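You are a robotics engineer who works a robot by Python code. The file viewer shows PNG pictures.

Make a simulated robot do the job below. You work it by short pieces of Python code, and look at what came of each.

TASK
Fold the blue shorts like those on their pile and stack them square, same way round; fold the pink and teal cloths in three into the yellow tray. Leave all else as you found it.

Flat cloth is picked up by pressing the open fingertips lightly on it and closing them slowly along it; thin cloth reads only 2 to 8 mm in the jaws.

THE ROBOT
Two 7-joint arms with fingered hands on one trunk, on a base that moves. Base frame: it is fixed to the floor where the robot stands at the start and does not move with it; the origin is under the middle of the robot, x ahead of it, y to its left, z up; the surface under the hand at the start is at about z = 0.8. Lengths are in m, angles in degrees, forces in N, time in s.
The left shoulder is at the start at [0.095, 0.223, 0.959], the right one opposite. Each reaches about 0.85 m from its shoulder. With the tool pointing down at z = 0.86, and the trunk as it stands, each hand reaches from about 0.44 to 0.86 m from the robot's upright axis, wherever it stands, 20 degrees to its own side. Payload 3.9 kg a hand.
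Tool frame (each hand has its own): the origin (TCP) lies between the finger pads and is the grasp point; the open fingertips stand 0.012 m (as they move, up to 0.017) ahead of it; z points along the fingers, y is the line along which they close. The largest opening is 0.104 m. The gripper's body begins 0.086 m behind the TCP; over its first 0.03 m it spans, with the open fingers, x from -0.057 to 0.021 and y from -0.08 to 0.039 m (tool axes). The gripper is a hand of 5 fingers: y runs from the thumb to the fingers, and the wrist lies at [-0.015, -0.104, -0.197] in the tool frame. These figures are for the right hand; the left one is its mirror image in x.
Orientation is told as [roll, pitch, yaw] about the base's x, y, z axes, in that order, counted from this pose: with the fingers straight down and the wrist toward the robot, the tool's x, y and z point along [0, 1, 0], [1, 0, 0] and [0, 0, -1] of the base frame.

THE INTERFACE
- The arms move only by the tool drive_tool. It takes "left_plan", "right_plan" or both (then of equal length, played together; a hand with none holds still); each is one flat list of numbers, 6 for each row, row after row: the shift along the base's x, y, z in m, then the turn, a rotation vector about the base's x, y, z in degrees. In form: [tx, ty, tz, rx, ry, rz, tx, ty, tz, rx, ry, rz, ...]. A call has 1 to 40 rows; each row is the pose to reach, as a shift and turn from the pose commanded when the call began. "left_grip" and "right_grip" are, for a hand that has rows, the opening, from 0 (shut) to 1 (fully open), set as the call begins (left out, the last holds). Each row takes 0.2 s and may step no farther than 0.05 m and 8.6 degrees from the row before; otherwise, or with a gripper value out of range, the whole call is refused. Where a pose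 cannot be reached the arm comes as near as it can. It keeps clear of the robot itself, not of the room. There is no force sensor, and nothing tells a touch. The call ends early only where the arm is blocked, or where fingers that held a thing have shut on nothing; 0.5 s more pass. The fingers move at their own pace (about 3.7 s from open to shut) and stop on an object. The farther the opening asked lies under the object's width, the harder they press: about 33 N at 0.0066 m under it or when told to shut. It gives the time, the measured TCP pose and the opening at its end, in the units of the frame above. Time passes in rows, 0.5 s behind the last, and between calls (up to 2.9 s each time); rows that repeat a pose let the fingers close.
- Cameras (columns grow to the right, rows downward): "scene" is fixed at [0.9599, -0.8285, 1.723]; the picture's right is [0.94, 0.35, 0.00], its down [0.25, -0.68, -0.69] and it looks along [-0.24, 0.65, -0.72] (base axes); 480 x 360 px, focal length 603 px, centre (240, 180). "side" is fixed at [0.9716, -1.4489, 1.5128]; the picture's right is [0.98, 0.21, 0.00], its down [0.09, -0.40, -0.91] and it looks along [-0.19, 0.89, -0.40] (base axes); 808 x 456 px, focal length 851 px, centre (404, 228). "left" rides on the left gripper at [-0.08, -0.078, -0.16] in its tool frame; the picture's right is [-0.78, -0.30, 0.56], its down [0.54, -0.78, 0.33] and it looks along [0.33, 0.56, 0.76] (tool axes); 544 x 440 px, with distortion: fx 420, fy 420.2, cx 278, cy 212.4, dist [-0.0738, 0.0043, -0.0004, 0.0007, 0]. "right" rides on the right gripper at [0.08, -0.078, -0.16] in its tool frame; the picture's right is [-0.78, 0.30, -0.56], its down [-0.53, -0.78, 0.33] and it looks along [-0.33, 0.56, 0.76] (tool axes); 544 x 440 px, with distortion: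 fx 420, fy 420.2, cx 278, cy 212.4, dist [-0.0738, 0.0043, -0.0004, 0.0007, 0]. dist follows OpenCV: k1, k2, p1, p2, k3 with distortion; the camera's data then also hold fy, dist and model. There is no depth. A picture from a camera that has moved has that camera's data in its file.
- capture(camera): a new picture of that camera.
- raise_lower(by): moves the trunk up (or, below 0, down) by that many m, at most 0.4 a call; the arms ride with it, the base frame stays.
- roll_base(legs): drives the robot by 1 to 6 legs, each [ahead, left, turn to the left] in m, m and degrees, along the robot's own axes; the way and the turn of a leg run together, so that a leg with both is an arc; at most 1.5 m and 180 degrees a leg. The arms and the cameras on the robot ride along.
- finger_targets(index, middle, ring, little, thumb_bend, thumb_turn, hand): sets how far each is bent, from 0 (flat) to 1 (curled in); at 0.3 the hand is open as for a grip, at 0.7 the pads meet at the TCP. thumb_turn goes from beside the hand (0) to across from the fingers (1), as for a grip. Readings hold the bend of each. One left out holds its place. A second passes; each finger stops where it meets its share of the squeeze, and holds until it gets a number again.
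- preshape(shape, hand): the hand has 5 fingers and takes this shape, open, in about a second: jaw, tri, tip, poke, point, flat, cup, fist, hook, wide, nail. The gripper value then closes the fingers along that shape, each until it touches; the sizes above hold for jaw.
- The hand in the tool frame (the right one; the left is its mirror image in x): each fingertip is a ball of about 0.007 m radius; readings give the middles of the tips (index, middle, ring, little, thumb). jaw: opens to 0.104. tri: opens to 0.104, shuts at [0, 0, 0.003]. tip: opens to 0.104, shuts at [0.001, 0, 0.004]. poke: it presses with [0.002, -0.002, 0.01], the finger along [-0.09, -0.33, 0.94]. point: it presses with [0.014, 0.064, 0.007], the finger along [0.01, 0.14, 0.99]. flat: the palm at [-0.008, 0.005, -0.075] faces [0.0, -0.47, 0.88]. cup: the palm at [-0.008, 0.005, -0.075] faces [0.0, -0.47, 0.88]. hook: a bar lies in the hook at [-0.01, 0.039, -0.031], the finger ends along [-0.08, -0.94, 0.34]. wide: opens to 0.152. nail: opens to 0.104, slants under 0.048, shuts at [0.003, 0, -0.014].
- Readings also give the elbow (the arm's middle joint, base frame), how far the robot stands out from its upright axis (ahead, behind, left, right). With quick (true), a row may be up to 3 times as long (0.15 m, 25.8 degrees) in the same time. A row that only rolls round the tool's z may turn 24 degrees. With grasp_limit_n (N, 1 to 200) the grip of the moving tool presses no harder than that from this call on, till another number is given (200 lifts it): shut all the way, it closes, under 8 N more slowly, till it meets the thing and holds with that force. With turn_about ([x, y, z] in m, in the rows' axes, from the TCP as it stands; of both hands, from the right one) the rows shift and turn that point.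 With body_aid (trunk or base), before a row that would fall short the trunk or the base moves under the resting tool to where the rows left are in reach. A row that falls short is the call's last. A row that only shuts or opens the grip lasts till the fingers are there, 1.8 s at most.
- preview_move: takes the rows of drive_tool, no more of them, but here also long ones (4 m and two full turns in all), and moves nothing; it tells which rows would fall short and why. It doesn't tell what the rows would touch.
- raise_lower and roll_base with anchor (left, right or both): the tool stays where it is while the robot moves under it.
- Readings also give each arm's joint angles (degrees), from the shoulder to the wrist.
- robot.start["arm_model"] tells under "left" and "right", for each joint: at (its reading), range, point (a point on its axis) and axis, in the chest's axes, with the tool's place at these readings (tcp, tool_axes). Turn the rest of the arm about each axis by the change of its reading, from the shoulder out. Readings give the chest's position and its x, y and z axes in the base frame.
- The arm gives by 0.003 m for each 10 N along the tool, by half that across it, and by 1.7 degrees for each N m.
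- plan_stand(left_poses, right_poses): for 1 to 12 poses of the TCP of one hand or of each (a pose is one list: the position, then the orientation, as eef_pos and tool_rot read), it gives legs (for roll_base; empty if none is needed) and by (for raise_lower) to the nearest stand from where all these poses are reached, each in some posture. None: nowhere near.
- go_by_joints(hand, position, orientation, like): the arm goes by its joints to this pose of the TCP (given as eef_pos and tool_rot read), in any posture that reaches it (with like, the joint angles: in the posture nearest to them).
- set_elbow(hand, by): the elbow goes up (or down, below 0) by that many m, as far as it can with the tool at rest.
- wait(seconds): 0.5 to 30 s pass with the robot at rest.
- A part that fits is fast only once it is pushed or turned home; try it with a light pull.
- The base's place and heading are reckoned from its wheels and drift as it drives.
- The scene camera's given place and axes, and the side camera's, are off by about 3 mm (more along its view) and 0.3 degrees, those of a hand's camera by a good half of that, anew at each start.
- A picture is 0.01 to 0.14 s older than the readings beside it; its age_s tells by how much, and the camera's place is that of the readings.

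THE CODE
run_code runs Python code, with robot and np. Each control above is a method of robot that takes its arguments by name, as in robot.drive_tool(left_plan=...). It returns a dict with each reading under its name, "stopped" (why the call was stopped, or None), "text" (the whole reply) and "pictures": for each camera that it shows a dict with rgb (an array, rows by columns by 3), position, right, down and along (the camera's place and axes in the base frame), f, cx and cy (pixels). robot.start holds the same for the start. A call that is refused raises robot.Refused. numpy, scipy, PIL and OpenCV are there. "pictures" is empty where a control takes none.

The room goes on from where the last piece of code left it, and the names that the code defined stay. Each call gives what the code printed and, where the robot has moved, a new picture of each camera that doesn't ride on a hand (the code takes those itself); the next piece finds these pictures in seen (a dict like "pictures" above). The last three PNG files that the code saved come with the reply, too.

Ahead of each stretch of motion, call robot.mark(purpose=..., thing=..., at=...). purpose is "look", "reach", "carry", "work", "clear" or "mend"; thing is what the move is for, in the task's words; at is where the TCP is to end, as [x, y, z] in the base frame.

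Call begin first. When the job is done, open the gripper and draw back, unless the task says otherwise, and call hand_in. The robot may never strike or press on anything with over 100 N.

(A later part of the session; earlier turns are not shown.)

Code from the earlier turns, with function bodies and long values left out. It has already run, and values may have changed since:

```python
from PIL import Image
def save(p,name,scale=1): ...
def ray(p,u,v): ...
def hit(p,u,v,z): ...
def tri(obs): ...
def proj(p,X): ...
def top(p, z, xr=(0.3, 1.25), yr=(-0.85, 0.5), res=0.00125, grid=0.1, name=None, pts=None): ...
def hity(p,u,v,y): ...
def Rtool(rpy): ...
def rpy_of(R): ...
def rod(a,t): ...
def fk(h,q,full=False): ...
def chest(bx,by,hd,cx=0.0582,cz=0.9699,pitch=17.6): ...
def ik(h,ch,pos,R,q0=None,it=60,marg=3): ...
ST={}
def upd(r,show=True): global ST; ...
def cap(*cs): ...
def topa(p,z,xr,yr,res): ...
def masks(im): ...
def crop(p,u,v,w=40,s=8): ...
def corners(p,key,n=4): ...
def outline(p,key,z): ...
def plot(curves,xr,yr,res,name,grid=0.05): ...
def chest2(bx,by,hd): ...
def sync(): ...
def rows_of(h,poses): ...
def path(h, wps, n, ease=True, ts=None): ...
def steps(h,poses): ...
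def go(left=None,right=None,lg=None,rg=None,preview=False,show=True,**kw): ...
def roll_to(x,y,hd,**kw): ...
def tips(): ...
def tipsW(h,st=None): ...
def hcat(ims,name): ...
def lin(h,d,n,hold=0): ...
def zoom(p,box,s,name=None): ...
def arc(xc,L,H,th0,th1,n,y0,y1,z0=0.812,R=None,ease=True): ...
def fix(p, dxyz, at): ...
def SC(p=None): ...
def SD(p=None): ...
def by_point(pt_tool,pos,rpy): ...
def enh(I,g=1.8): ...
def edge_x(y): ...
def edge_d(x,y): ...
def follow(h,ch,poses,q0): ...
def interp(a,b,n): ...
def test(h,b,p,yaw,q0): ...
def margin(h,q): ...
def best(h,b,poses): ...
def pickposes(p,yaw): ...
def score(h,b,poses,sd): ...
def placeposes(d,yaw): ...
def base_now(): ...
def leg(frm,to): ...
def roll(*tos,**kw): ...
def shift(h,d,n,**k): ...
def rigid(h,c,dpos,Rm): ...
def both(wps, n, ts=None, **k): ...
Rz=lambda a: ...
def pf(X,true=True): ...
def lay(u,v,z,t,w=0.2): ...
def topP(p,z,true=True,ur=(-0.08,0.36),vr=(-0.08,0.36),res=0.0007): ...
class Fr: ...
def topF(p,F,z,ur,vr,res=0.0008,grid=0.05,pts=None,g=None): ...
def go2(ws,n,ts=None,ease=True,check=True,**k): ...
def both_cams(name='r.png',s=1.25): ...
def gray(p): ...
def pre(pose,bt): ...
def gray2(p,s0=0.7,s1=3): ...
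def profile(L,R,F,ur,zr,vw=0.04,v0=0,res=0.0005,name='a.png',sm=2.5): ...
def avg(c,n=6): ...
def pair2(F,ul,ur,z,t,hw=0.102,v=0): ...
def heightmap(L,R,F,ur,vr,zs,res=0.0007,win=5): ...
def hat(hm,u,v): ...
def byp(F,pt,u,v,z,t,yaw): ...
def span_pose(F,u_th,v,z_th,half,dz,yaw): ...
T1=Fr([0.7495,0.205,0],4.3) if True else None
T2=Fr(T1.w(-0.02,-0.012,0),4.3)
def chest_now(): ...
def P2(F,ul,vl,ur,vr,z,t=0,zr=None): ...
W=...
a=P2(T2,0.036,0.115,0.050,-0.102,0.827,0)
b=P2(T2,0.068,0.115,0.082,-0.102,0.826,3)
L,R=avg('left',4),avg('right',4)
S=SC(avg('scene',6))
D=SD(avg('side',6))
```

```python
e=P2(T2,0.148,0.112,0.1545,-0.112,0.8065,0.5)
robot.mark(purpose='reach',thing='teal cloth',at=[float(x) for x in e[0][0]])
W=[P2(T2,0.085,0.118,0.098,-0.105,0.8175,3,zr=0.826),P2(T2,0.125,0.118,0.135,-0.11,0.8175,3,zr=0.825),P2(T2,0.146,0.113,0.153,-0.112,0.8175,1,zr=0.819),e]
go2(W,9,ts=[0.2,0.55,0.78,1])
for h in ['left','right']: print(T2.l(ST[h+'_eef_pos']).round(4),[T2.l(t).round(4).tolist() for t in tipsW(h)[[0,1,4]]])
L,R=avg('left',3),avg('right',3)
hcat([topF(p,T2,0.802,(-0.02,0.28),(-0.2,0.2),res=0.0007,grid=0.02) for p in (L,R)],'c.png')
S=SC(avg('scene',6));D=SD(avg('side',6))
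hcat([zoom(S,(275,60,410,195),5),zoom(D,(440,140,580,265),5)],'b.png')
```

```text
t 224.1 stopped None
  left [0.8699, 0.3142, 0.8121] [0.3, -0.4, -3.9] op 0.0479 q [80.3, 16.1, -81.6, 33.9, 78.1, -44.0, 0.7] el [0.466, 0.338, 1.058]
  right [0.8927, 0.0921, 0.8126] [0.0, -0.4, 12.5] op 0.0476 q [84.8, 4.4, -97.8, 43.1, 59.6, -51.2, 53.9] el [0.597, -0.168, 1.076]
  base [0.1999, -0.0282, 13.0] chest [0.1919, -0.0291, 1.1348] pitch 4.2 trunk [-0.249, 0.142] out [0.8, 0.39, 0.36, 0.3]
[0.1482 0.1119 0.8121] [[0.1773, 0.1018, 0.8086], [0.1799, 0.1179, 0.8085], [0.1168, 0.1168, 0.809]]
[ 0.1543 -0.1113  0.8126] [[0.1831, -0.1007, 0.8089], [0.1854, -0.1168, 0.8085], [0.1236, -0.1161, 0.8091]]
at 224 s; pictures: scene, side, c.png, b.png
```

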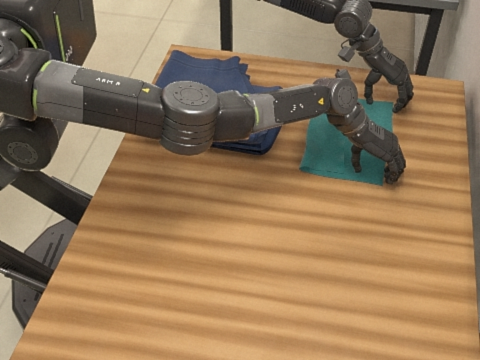

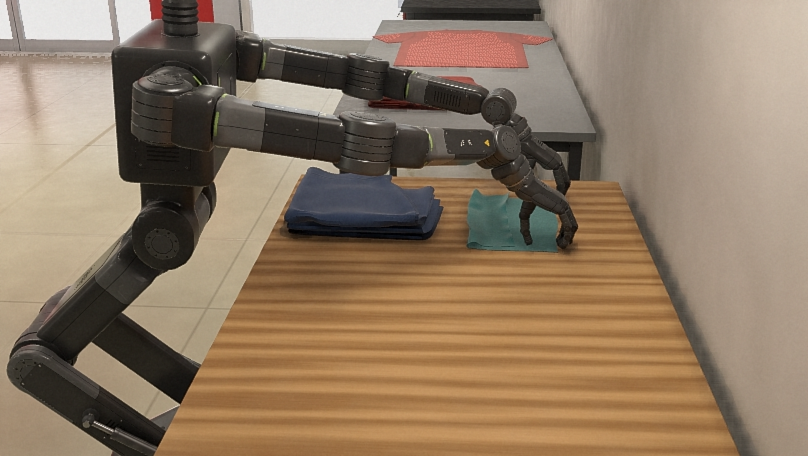

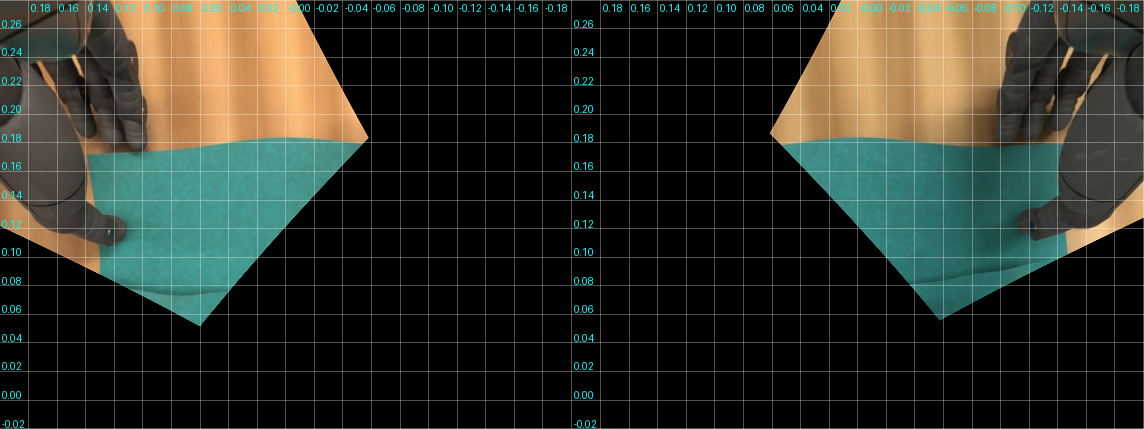

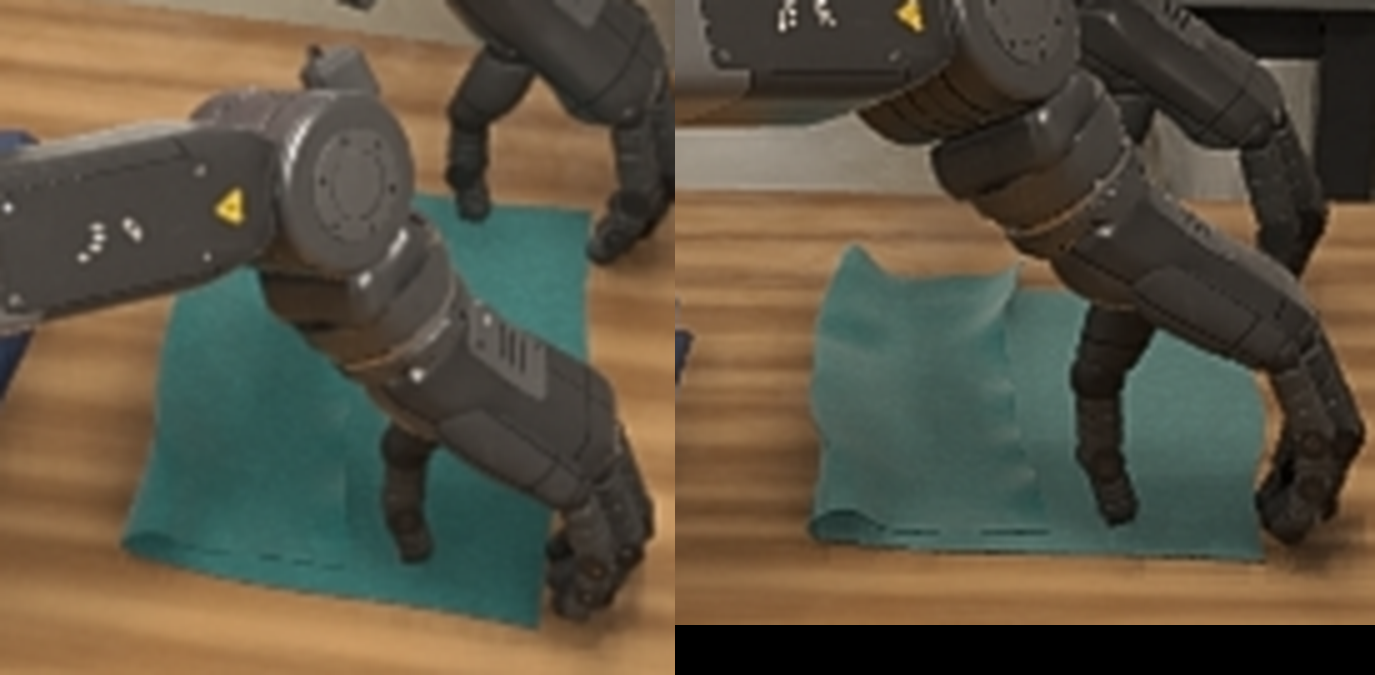

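```python
go2([e,e],9,ts=[0.5,1],ease=False,lg=0,rg=0)
for h in ['left','right']: print(T2.l(ST[h+'_eef_pos']).round(4),ST[h+'_fingertips'])
L,R=avg('left',3),avg('right',3)
hcat([topF(p,T2,0.802,(-0.02,0.28),(-0.2,0.2),res=0.0007,grid=0.02) for p in (L,R)],'c.png')
both_cams('a.png')
S=SC(avg('scene',6));D=SD(avg('side',6))
hcat([zoom(S,(275,60,410,195),5),zoom(D,(440,140,580,265),5)],'b.png')
```

```text
t 228.5 stopped None
  left [0.8704, 0.3141, 0.8109] [0.3, -0.8, -4.0] op 0.0 q [80.1, 16.3, -81.6, 34.4, 77.9, -43.5, 1.0] el [0.465, 0.339, 1.057]
  right [0.8923, 0.0931, 0.8126] [0.1, -0.6, 12.5] op 0.0 q [84.8, 4.6, -97.9, 43.6, 59.2, -51.1, 54.5] el [0.598, -0.169, 1.076]
  base [0.1999, -0.0282, 13.0] chest [0.1921, -0.0289, 1.1347] pitch 4.2 trunk [-0.249, 0.142] out [0.78, 0.39, 0.36, 0.3]
[0.1487 0.1117 0.8109] [[-0.0066, -0.0001, 0.0029], [0.0101, -0.0025, 0.0033], [0.0282, -0.0004, 0.0002], [0.0428, 0.0011, -0.0115], [-0.0003, -0.012, 0.0009]]
[ 0.154  -0.1103  0.8126] [[0.0063, -0.0029, 0.0023], [-0.0111, -0.0007, 0.0043], [-0.0264, -0.0004, 0.0001], [-0.0423, 0.002, -0.0121], [0.0005, -0.0143, 0.0022]]
at 229 s; pictures: scene, side, c.png, a.png, b.png
```

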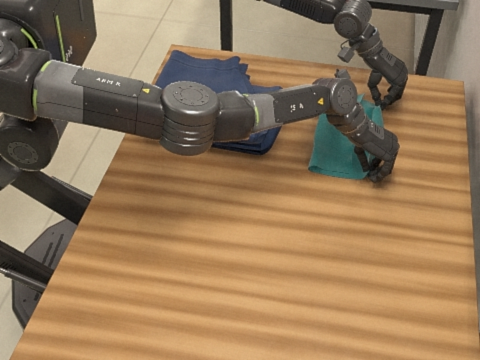

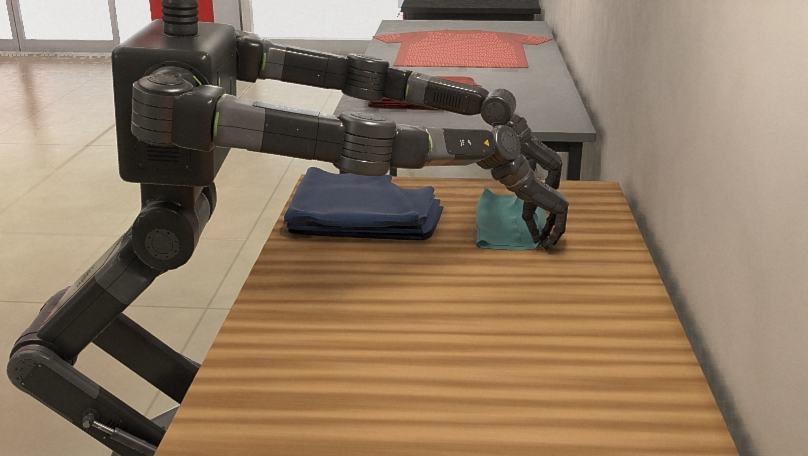

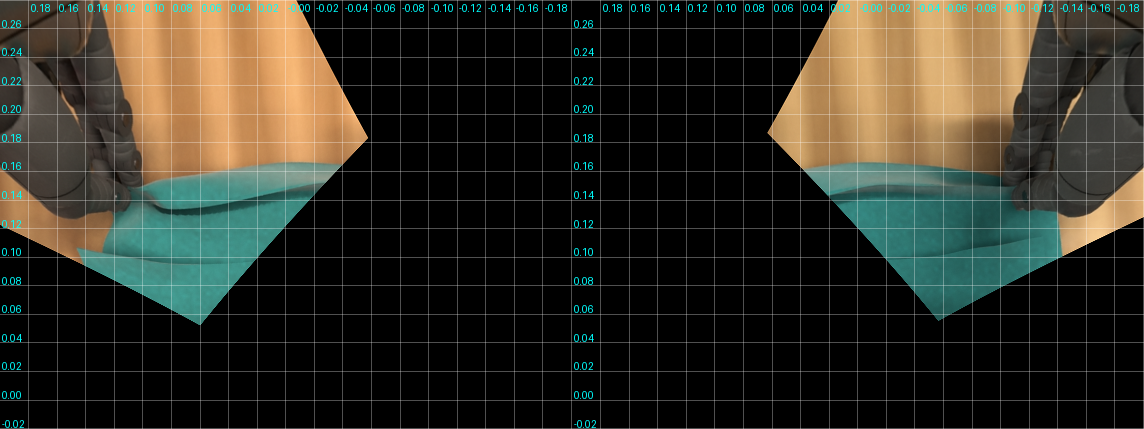

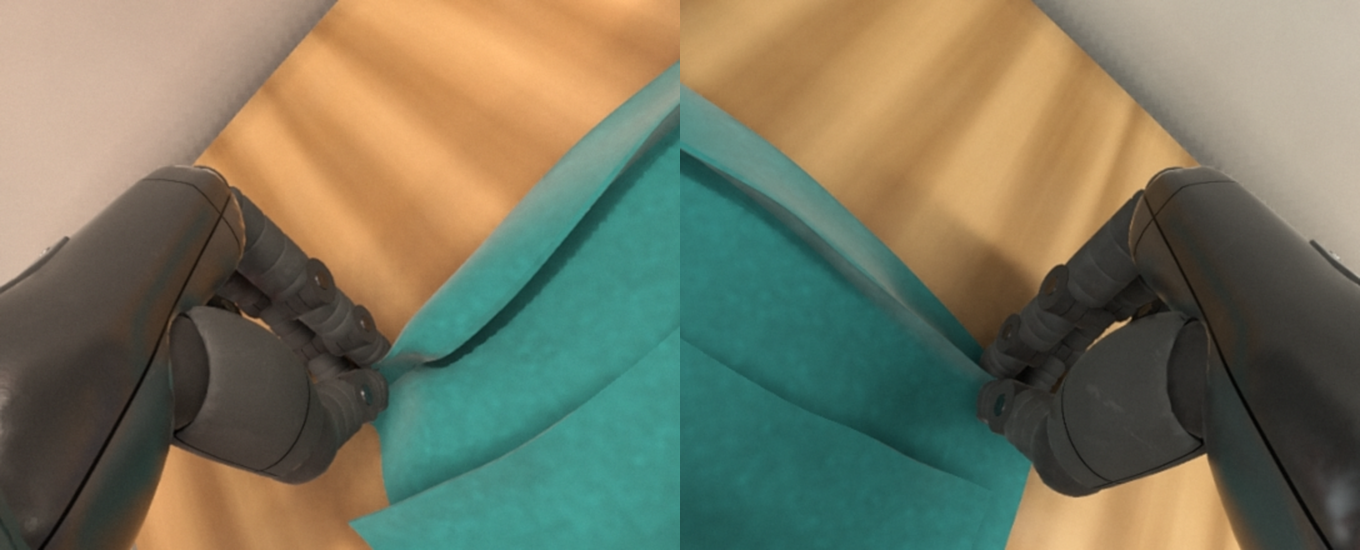

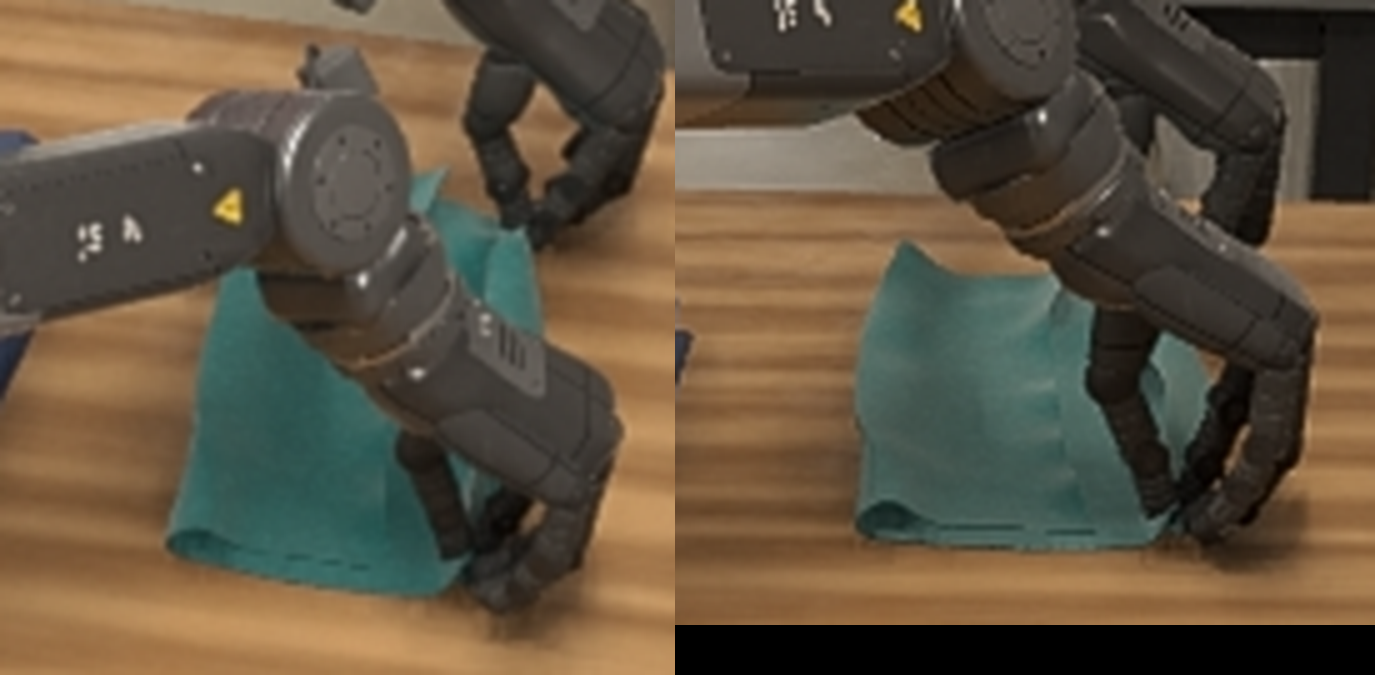

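```python
L,R=avg('left',6),avg('right',6)
profile(L,R,T2,(0.06,0.22),(0.79,0.86),vw=0.03,name='a.png')
hcat([zoom(L,(260,160,460,360),3),zoom(R,(100,160,300,360),3)],'b.png')
# calibrate scene camera to the reckoned frame using fingertips
S=SC(avg('scene',6))
T2t=Fr(T1.o,4.3)   # T2 in the true frame
topF(S,T2t,0.806,(-0.1,0.25),(-0.2,0.2),res=0.0006,grid=0.02).save('c.png')
```

```text
at 229 s; pictures: a.png, b.png, c.png
```

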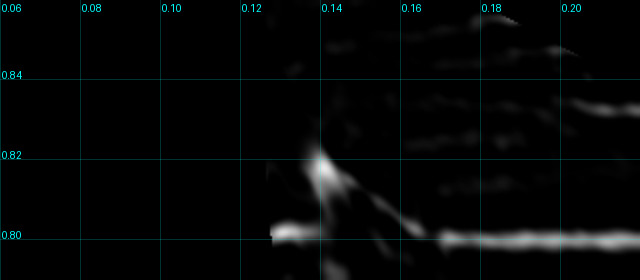

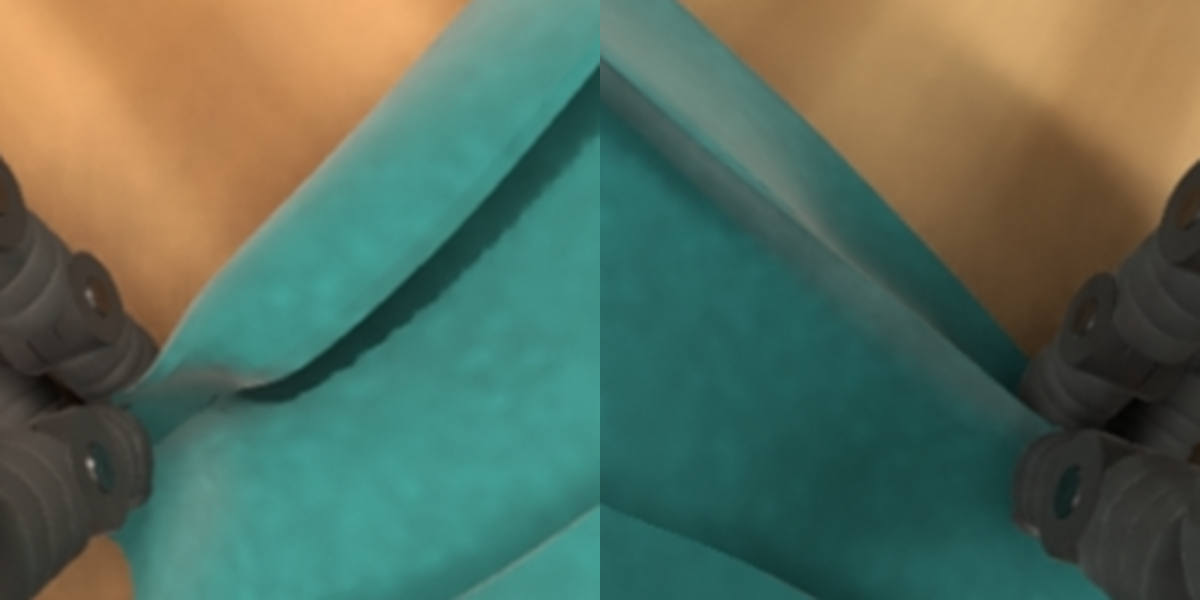

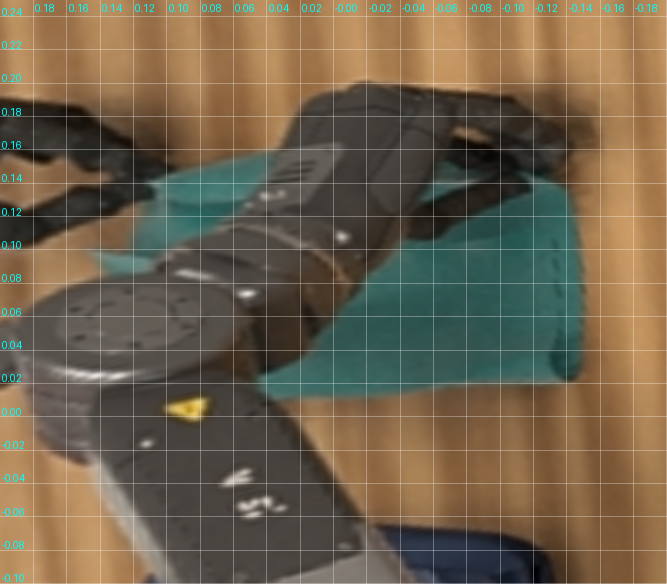

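```python
W=[P2(T2,0.14,0.112,0.146,-0.112,0.832,0),P2(T2,0.115,0.113,0.122,-0.113,0.85,0),P2(T2,0.09,0.114,0.098,-0.114,0.846,0),P2(T2,0.075,0.114,0.084,-0.114,0.829,0)]
robot.mark(purpose='work',thing='teal cloth',at=[float(x) for x in W[-1][0][0]])
go2(W,10)
L,R=avg('left',3),avg('right',3)
hcat([topF(p,T2,0.806,(-0.04,0.2),(-0.2,0.2),res=0.0007,grid=0.02) for p in (L,R)],'c.png')
both_cams('a.png')
S=SC(avg('scene',6));D=SD(avg('side',6))
hcat([zoom(S,(275,60,410,195),5),zoom(D,(440,140,580,265),5)],'b.png')
```

```text
t 231.0 stopped None
  left [0.7964, 0.3113, 0.8292] [-0.1, 0.0, -3.5] op 0.0 q [81.8, 35.0, -87.4, 70.2, 66.8, -47.7, 25.5] el [0.406, 0.426, 1.072]
  right [0.8219, 0.0848, 0.8289] [-0.2, 0.0, 12.5] op 0.0 q [89.8, 14.5, -102.3, 72.2, 53.3, -60.4, 73.2] el [0.609, -0.225, 1.102]
  base [0.1999, -0.0282, 13.0] chest [0.1945, -0.0279, 1.1336] pitch 4.4 trunk [-0.249, 0.142] out [0.7, 0.39, 0.46, 0.36]
at 231 s; pictures: scene, side, c.png, a.png, b.png
```

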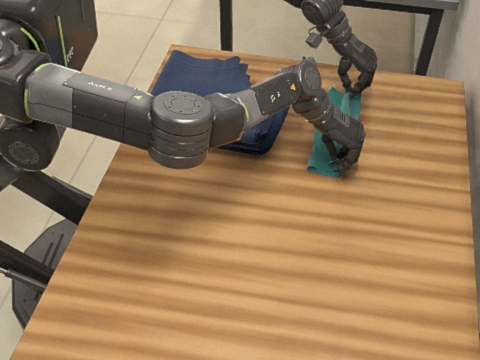

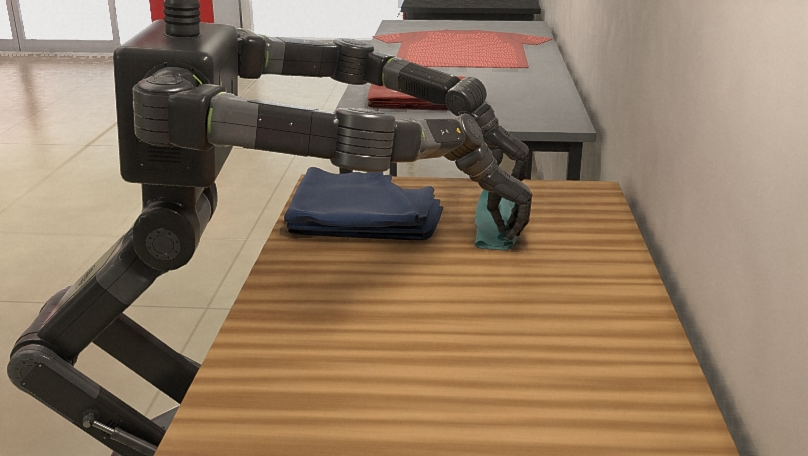

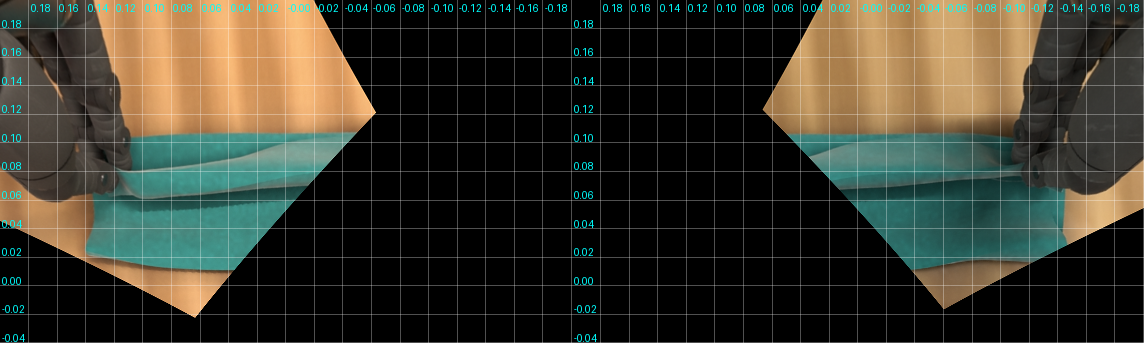

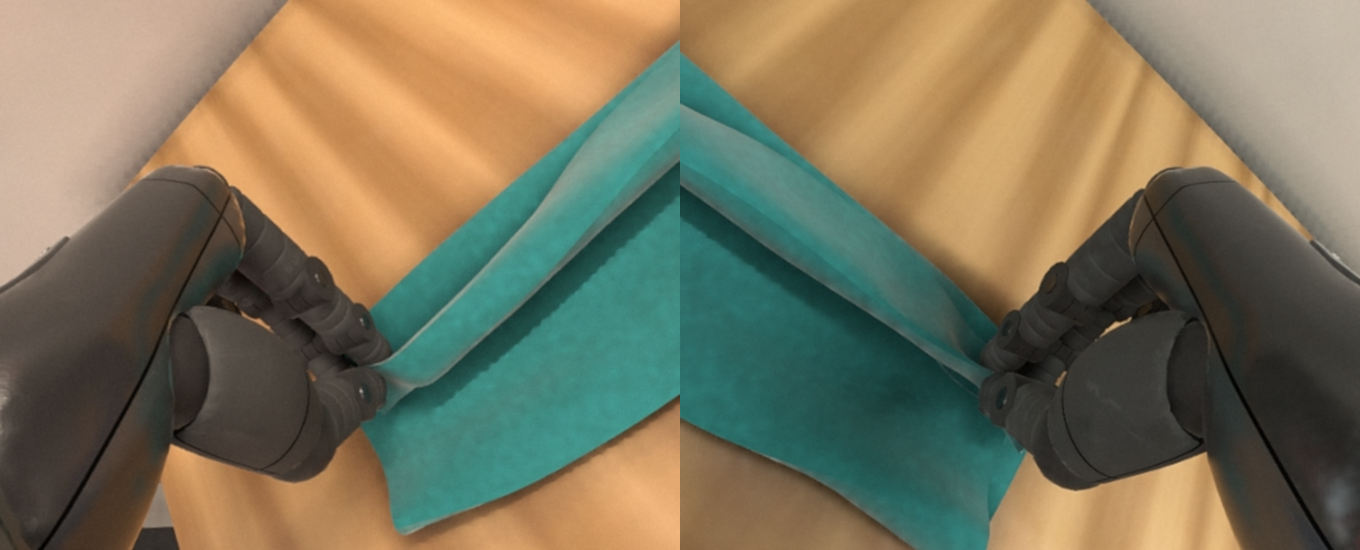

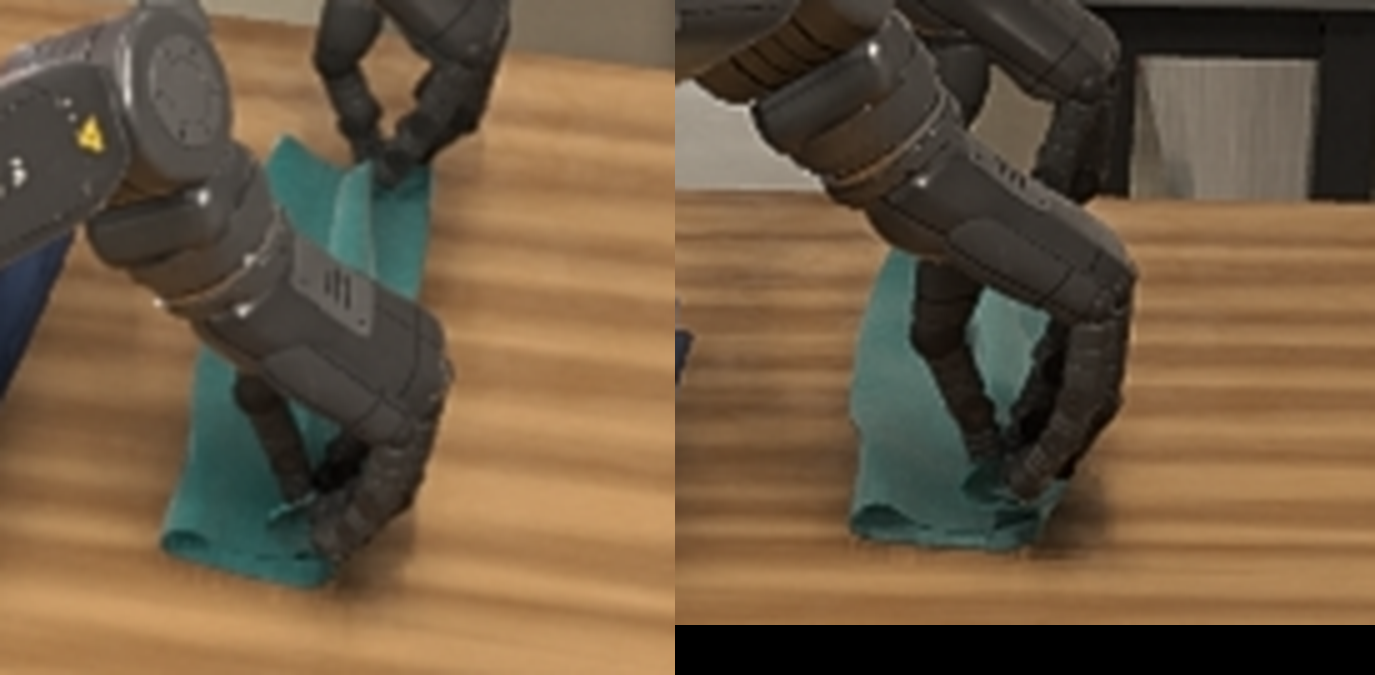

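```python
b=P2(T2,0.036,0.113,0.041,-0.113,0.829,-2)
robot.mark(purpose='clear',thing='teal cloth',at=[float(x) for x in b[0][0]])
go2([b],9,ease=False,lg=0.45,rg=0.45)
L,R=avg('left',3),avg('right',3)
hcat([topF(p,T2,0.806,(-0.04,0.2),(-0.2,0.2),res=0.0007,grid=0.02) for p in (L,R)],'c.png')
both_cams('a.png')
S=SC(avg('scene',6));D=SD(avg('side',6))
hcat([zoom(S,(275,60,410,195),5),zoom(D,(440,140,580,265),5)],'b.png')
```

```text
t 233.3 stopped None
  left [0.7574, 0.3071, 0.8286] [-0.4, 1.7, -3.6] op 0.0479 q [82.1, 40.5, -89.0, 80.6, 64.5, -49.9, 31.4] el [0.383, 0.448, 1.077]
  right [0.7793, 0.0827, 0.8294] [-0.1, 1.6, 12.5] op 0.0479 q [89.8, 16.9, -101.9, 82.0, 51.7, -65.4, 78.8] el [0.609, -0.239, 1.103]
  base [0.1999, -0.0282, 13.0] chest [0.194, -0.028, 1.1343] pitch 4.4 trunk [-0.249, 0.142] out [0.69, 0.39, 0.49, 0.37]
at 233 s; pictures: scene, side, c.png, a.png, b.png
```

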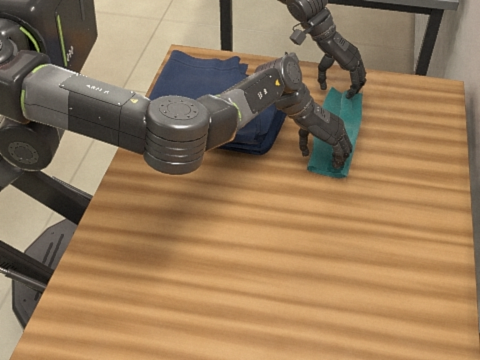

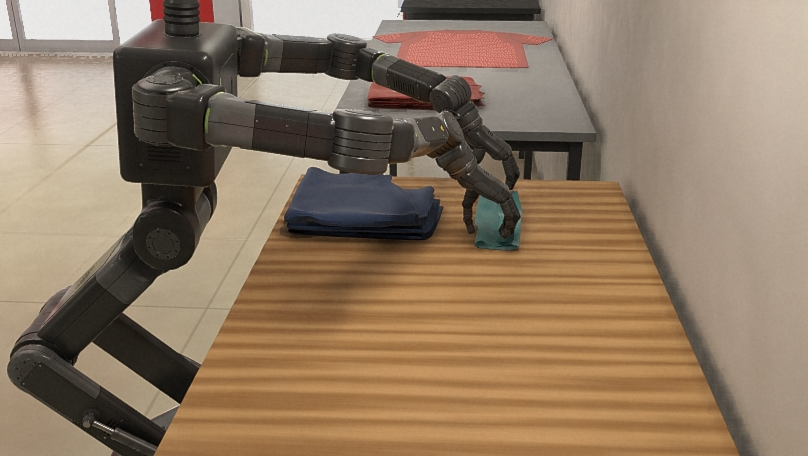

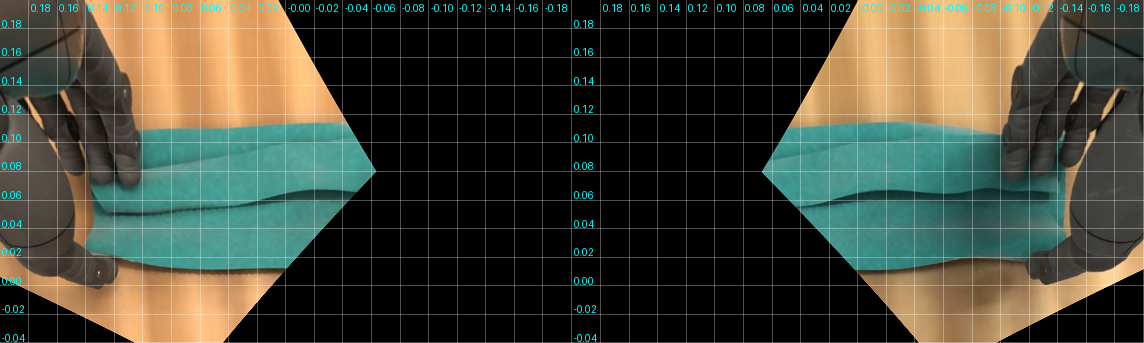

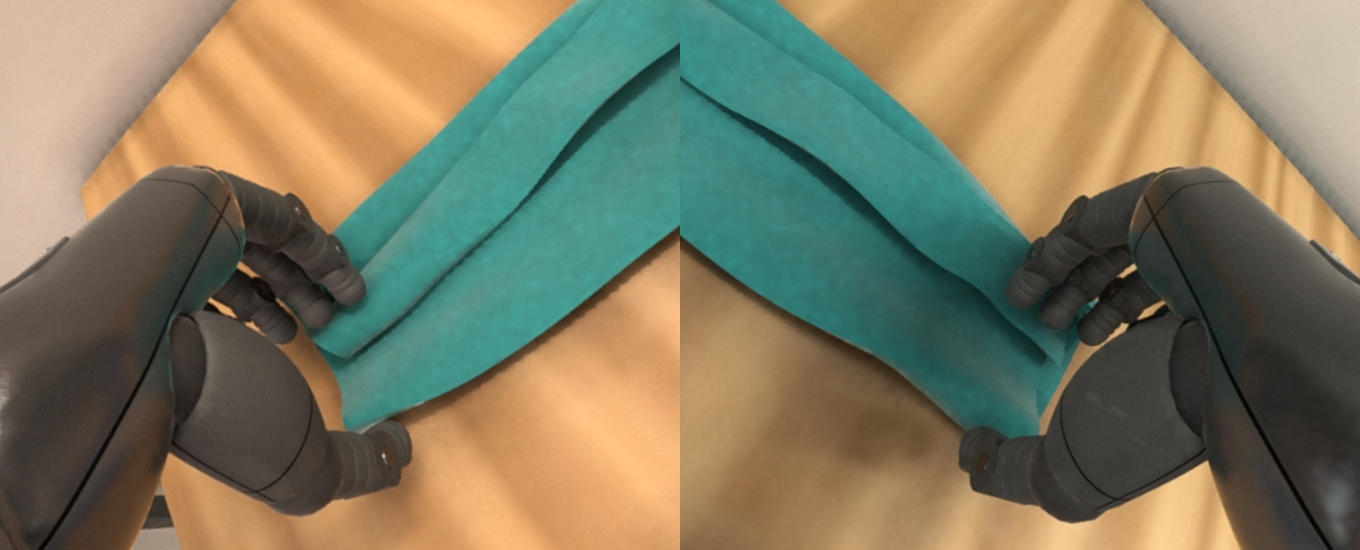

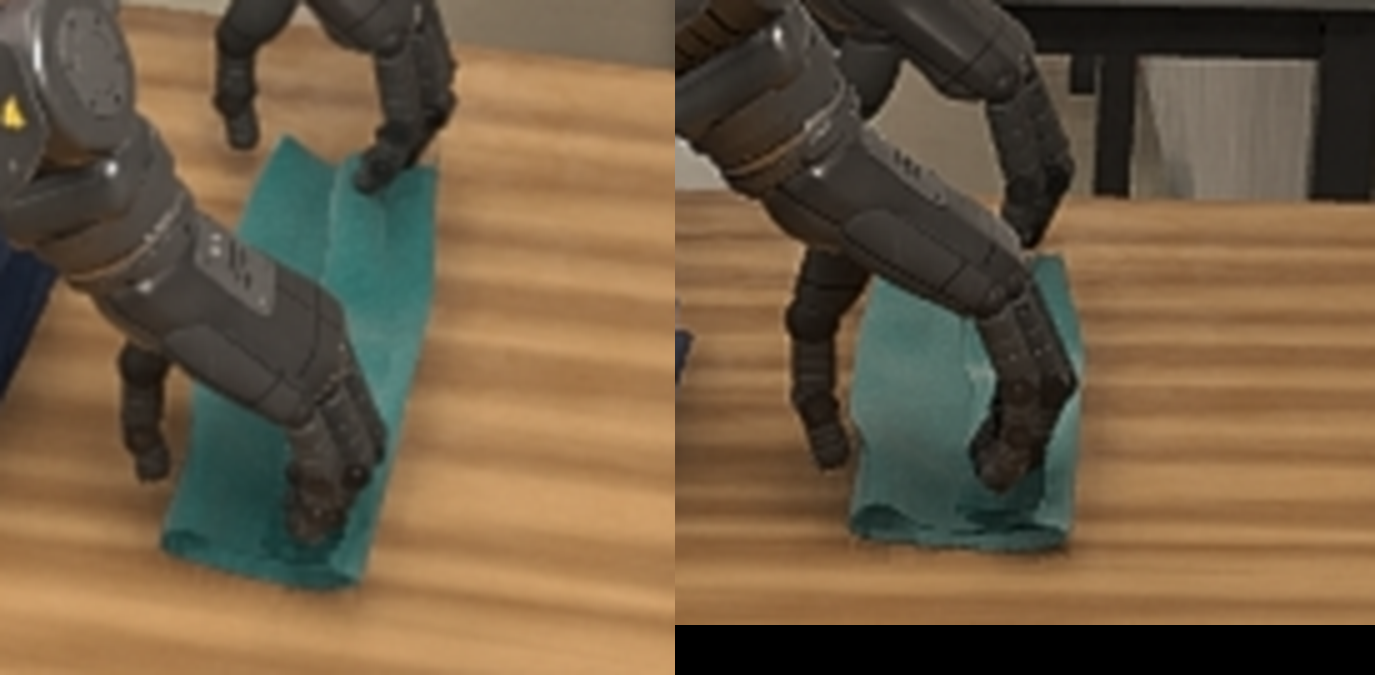

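```python
L,R=avg('left',8),avg('right',8)
profile(L,R,T2,(0.0,0.16),(0.79,0.85),vw=0.02,name='a.png')
hcat([enh(zoom(L,(220,60,480,340),3)) if False else zoom(L,(220,60,480,340),3),zoom(R,(80,60,340,340),3)],'b.png')
S=SC(avg('scene',10));D=SD(avg('side',10))
def gam(im,g=0.55):
    a=np.array(im).astype(float)/255; return Image.fromarray((a**g*255).astype(np.uint8))
hcat([gam(zoom(S,(300,145,360,185),11)),gam(zoom(D,(468,220,528,260),11))],'c.png')
```

```text
at 233 s; pictures: a.png, b.png, c.png
```

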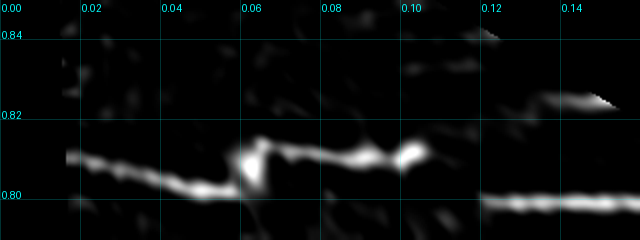

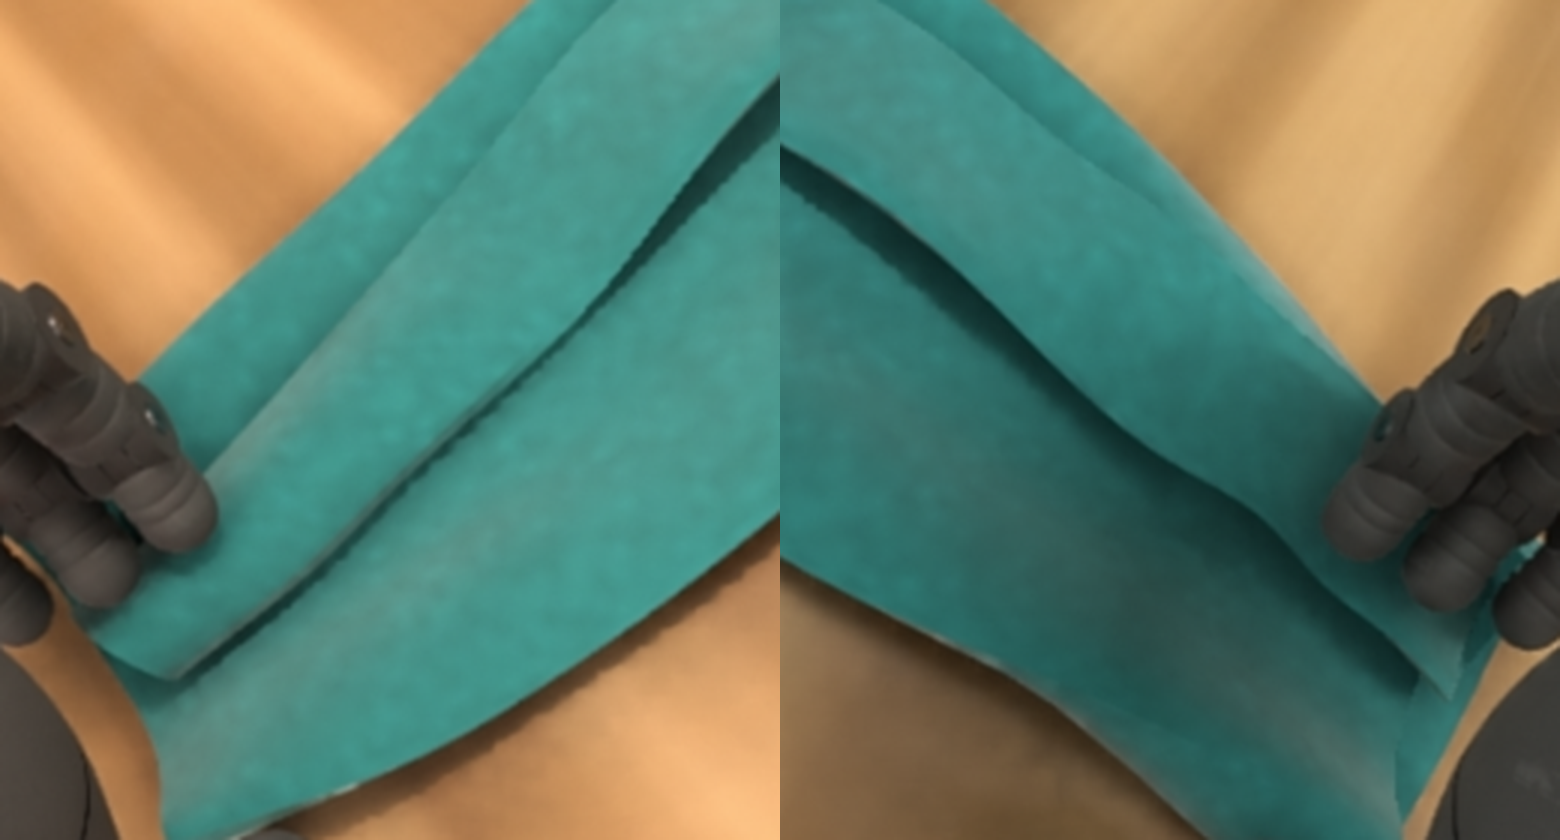

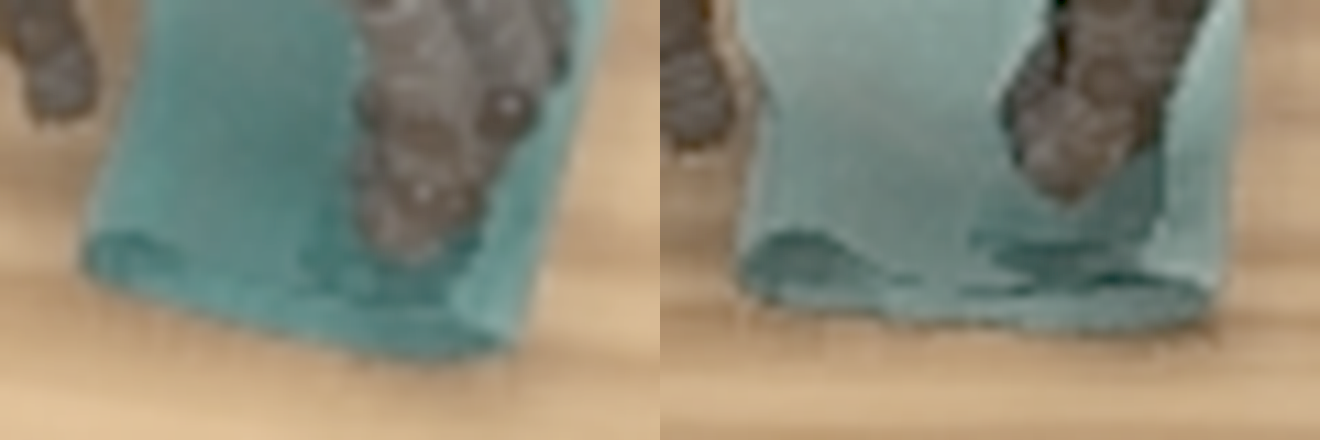

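```python
TH=[0,-0.0365,0.003]
thp=lambda u,z,t,v=-0.015: byp(T2,TH,u,v,z,t,-8)
rA=P2(T2,0,0,0.045,-0.235,0.865,0)[1]
robot.mark(purpose='mend',thing='teal cloth',at=[float(x) for x in thp(0.084,0.821,0)[0]])
W=[P2(T2,0.042,0.098,0.042,-0.13,0.845,1),(thp(0.04,0.835,8,v=0.01),P2(T2,0,0,0.045,-0.215,0.86,0)[1]),(thp(0.046,0.822,10),rA),(thp(0.049,0.8115,10),rA)]
go2(W,10,ts=[0.2,0.6,0.82,1],lg=0.55)
print([T2.l(t).round(4).tolist() for t in tipsW('left')])
both_cams('a.png')
```

```text
t 236.5 stopped None
  left [0.8154, 0.1785, 0.8205] [1.3, -9.8, -3.8] op 0.056 q [77.9, 24.4, -88.4, 77.7, 39.0, -48.5, 53.6] el [0.439, 0.378, 1.047]
  right [0.7924, -0.0385, 0.8651] [0.1, -0.1, 12.4] op 0.0479 q [94.9, 37.4, -103.2, 97.6, 52.2, -62.6, 74.3] el [0.589, -0.353, 1.131]
  base [0.1999, -0.0282, 13.0] chest [0.1942, -0.0294, 1.1347] pitch 4.3 trunk [-0.249, 0.142] out [0.71, 0.39, 0.41, 0.48]
[[0.1177, -0.0296, 0.8239], [0.1198, -0.0128, 0.8222], [0.1213, 0.0036, 0.8269], [0.1249, 0.0186, 0.8399], [0.0472, -0.0146, 0.8117]]
at 237 s; pictures: scene, side, a.png
```

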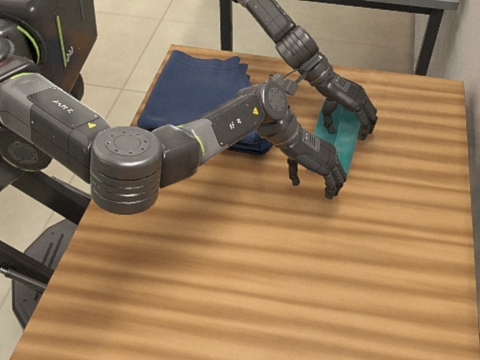

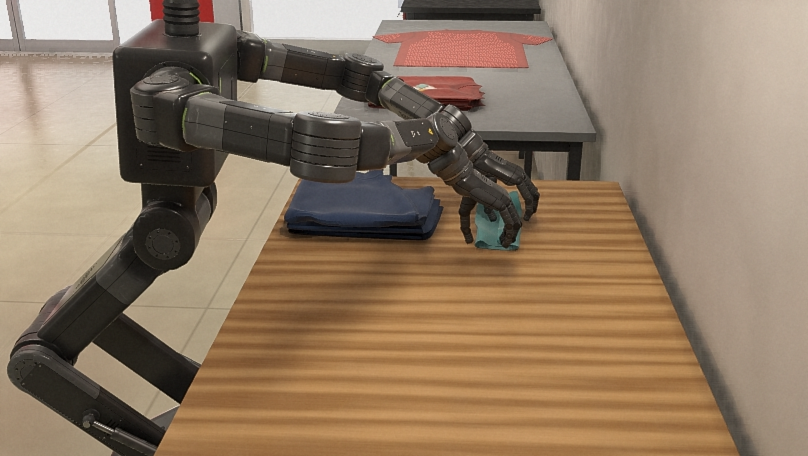

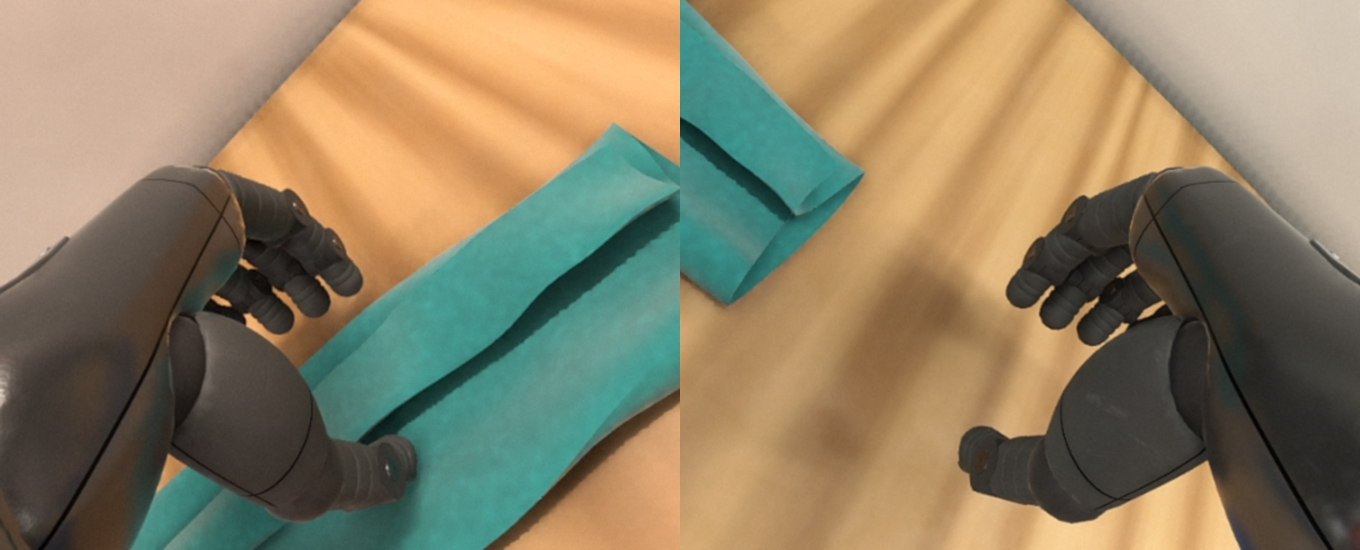

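```python
L,R=avg('left',8),avg('right',8)
hcat([gam(zoom(R,(0,70,170,260),5),0.7),gam(zoom(L,(420,80,544,220),5),0.7)],'a.png')
```

```text
at 237 s; pictures: a.png
```

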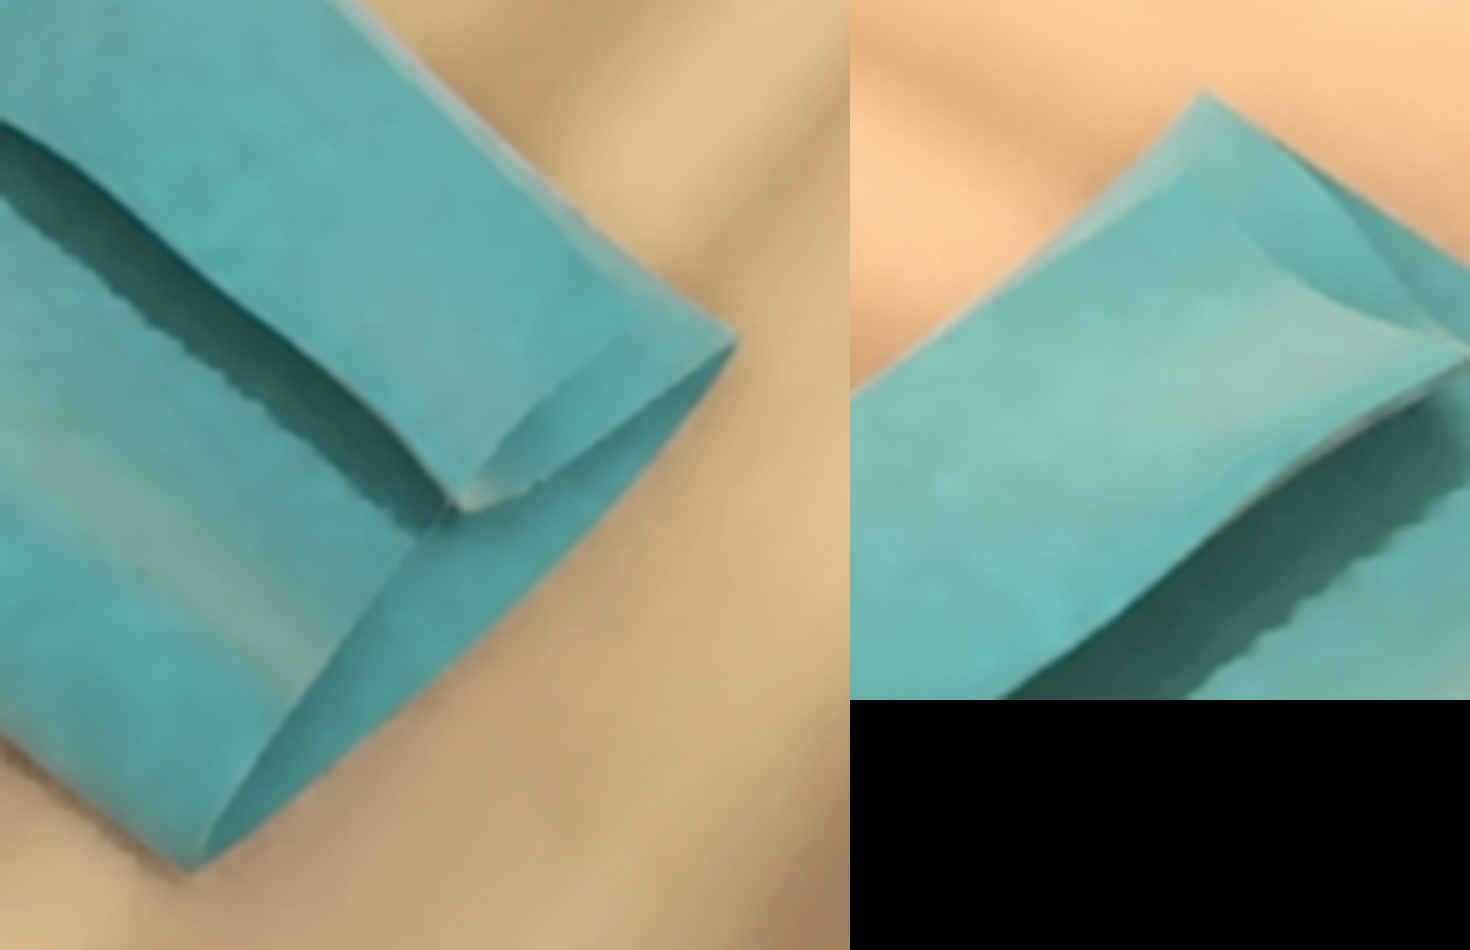

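```python
W=[thp(0.058,0.8108,9),thp(0.066,0.8135,7),thp(0.076,0.818,3),thp(0.085,0.8205,-2)]
go(left=path('left',W,7,ease=False))
print([T2.l(t).round(4).tolist() for t in tipsW('left')])
L,R=both_cams('a.png')
S=SC(avg('scene',6));D=SD(avg('side',6))
hcat([zoom(S,(275,70,410,205),5),zoom(D,(440,140,580,265),5)],'b.png')
```

```text
t 238.4 stopped None
  left [0.8531, 0.1808, 0.8222] [-0.2, 2.1, -3.8] op 0.056 q [82.6, 12.3, -87.6, 51.7, 64.7, -51.1, 29.4] el [0.477, 0.319, 1.066]
  right [0.7925, -0.0387, 0.865] [0.1, 0.0, 12.4] op 0.0479 q [95.1, 37.5, -103.1, 97.9, 52.4, -62.8, 74.3] el [0.589, -0.354, 1.13]
  base [0.1999, -0.0282, 13.0] chest [0.195, -0.0294, 1.133] pitch 4.4 trunk [-0.249, 0.142] out [0.76, 0.39, 0.34, 0.48]
[[0.1554, -0.0302, 0.8184], [0.1572, -0.0134, 0.8164], [0.1597, 0.0029, 0.8207], [0.1659, 0.018, 0.8327], [0.0839, -0.0151, 0.8212]]
at 238 s; pictures: scene, side, a.png, b.png
```

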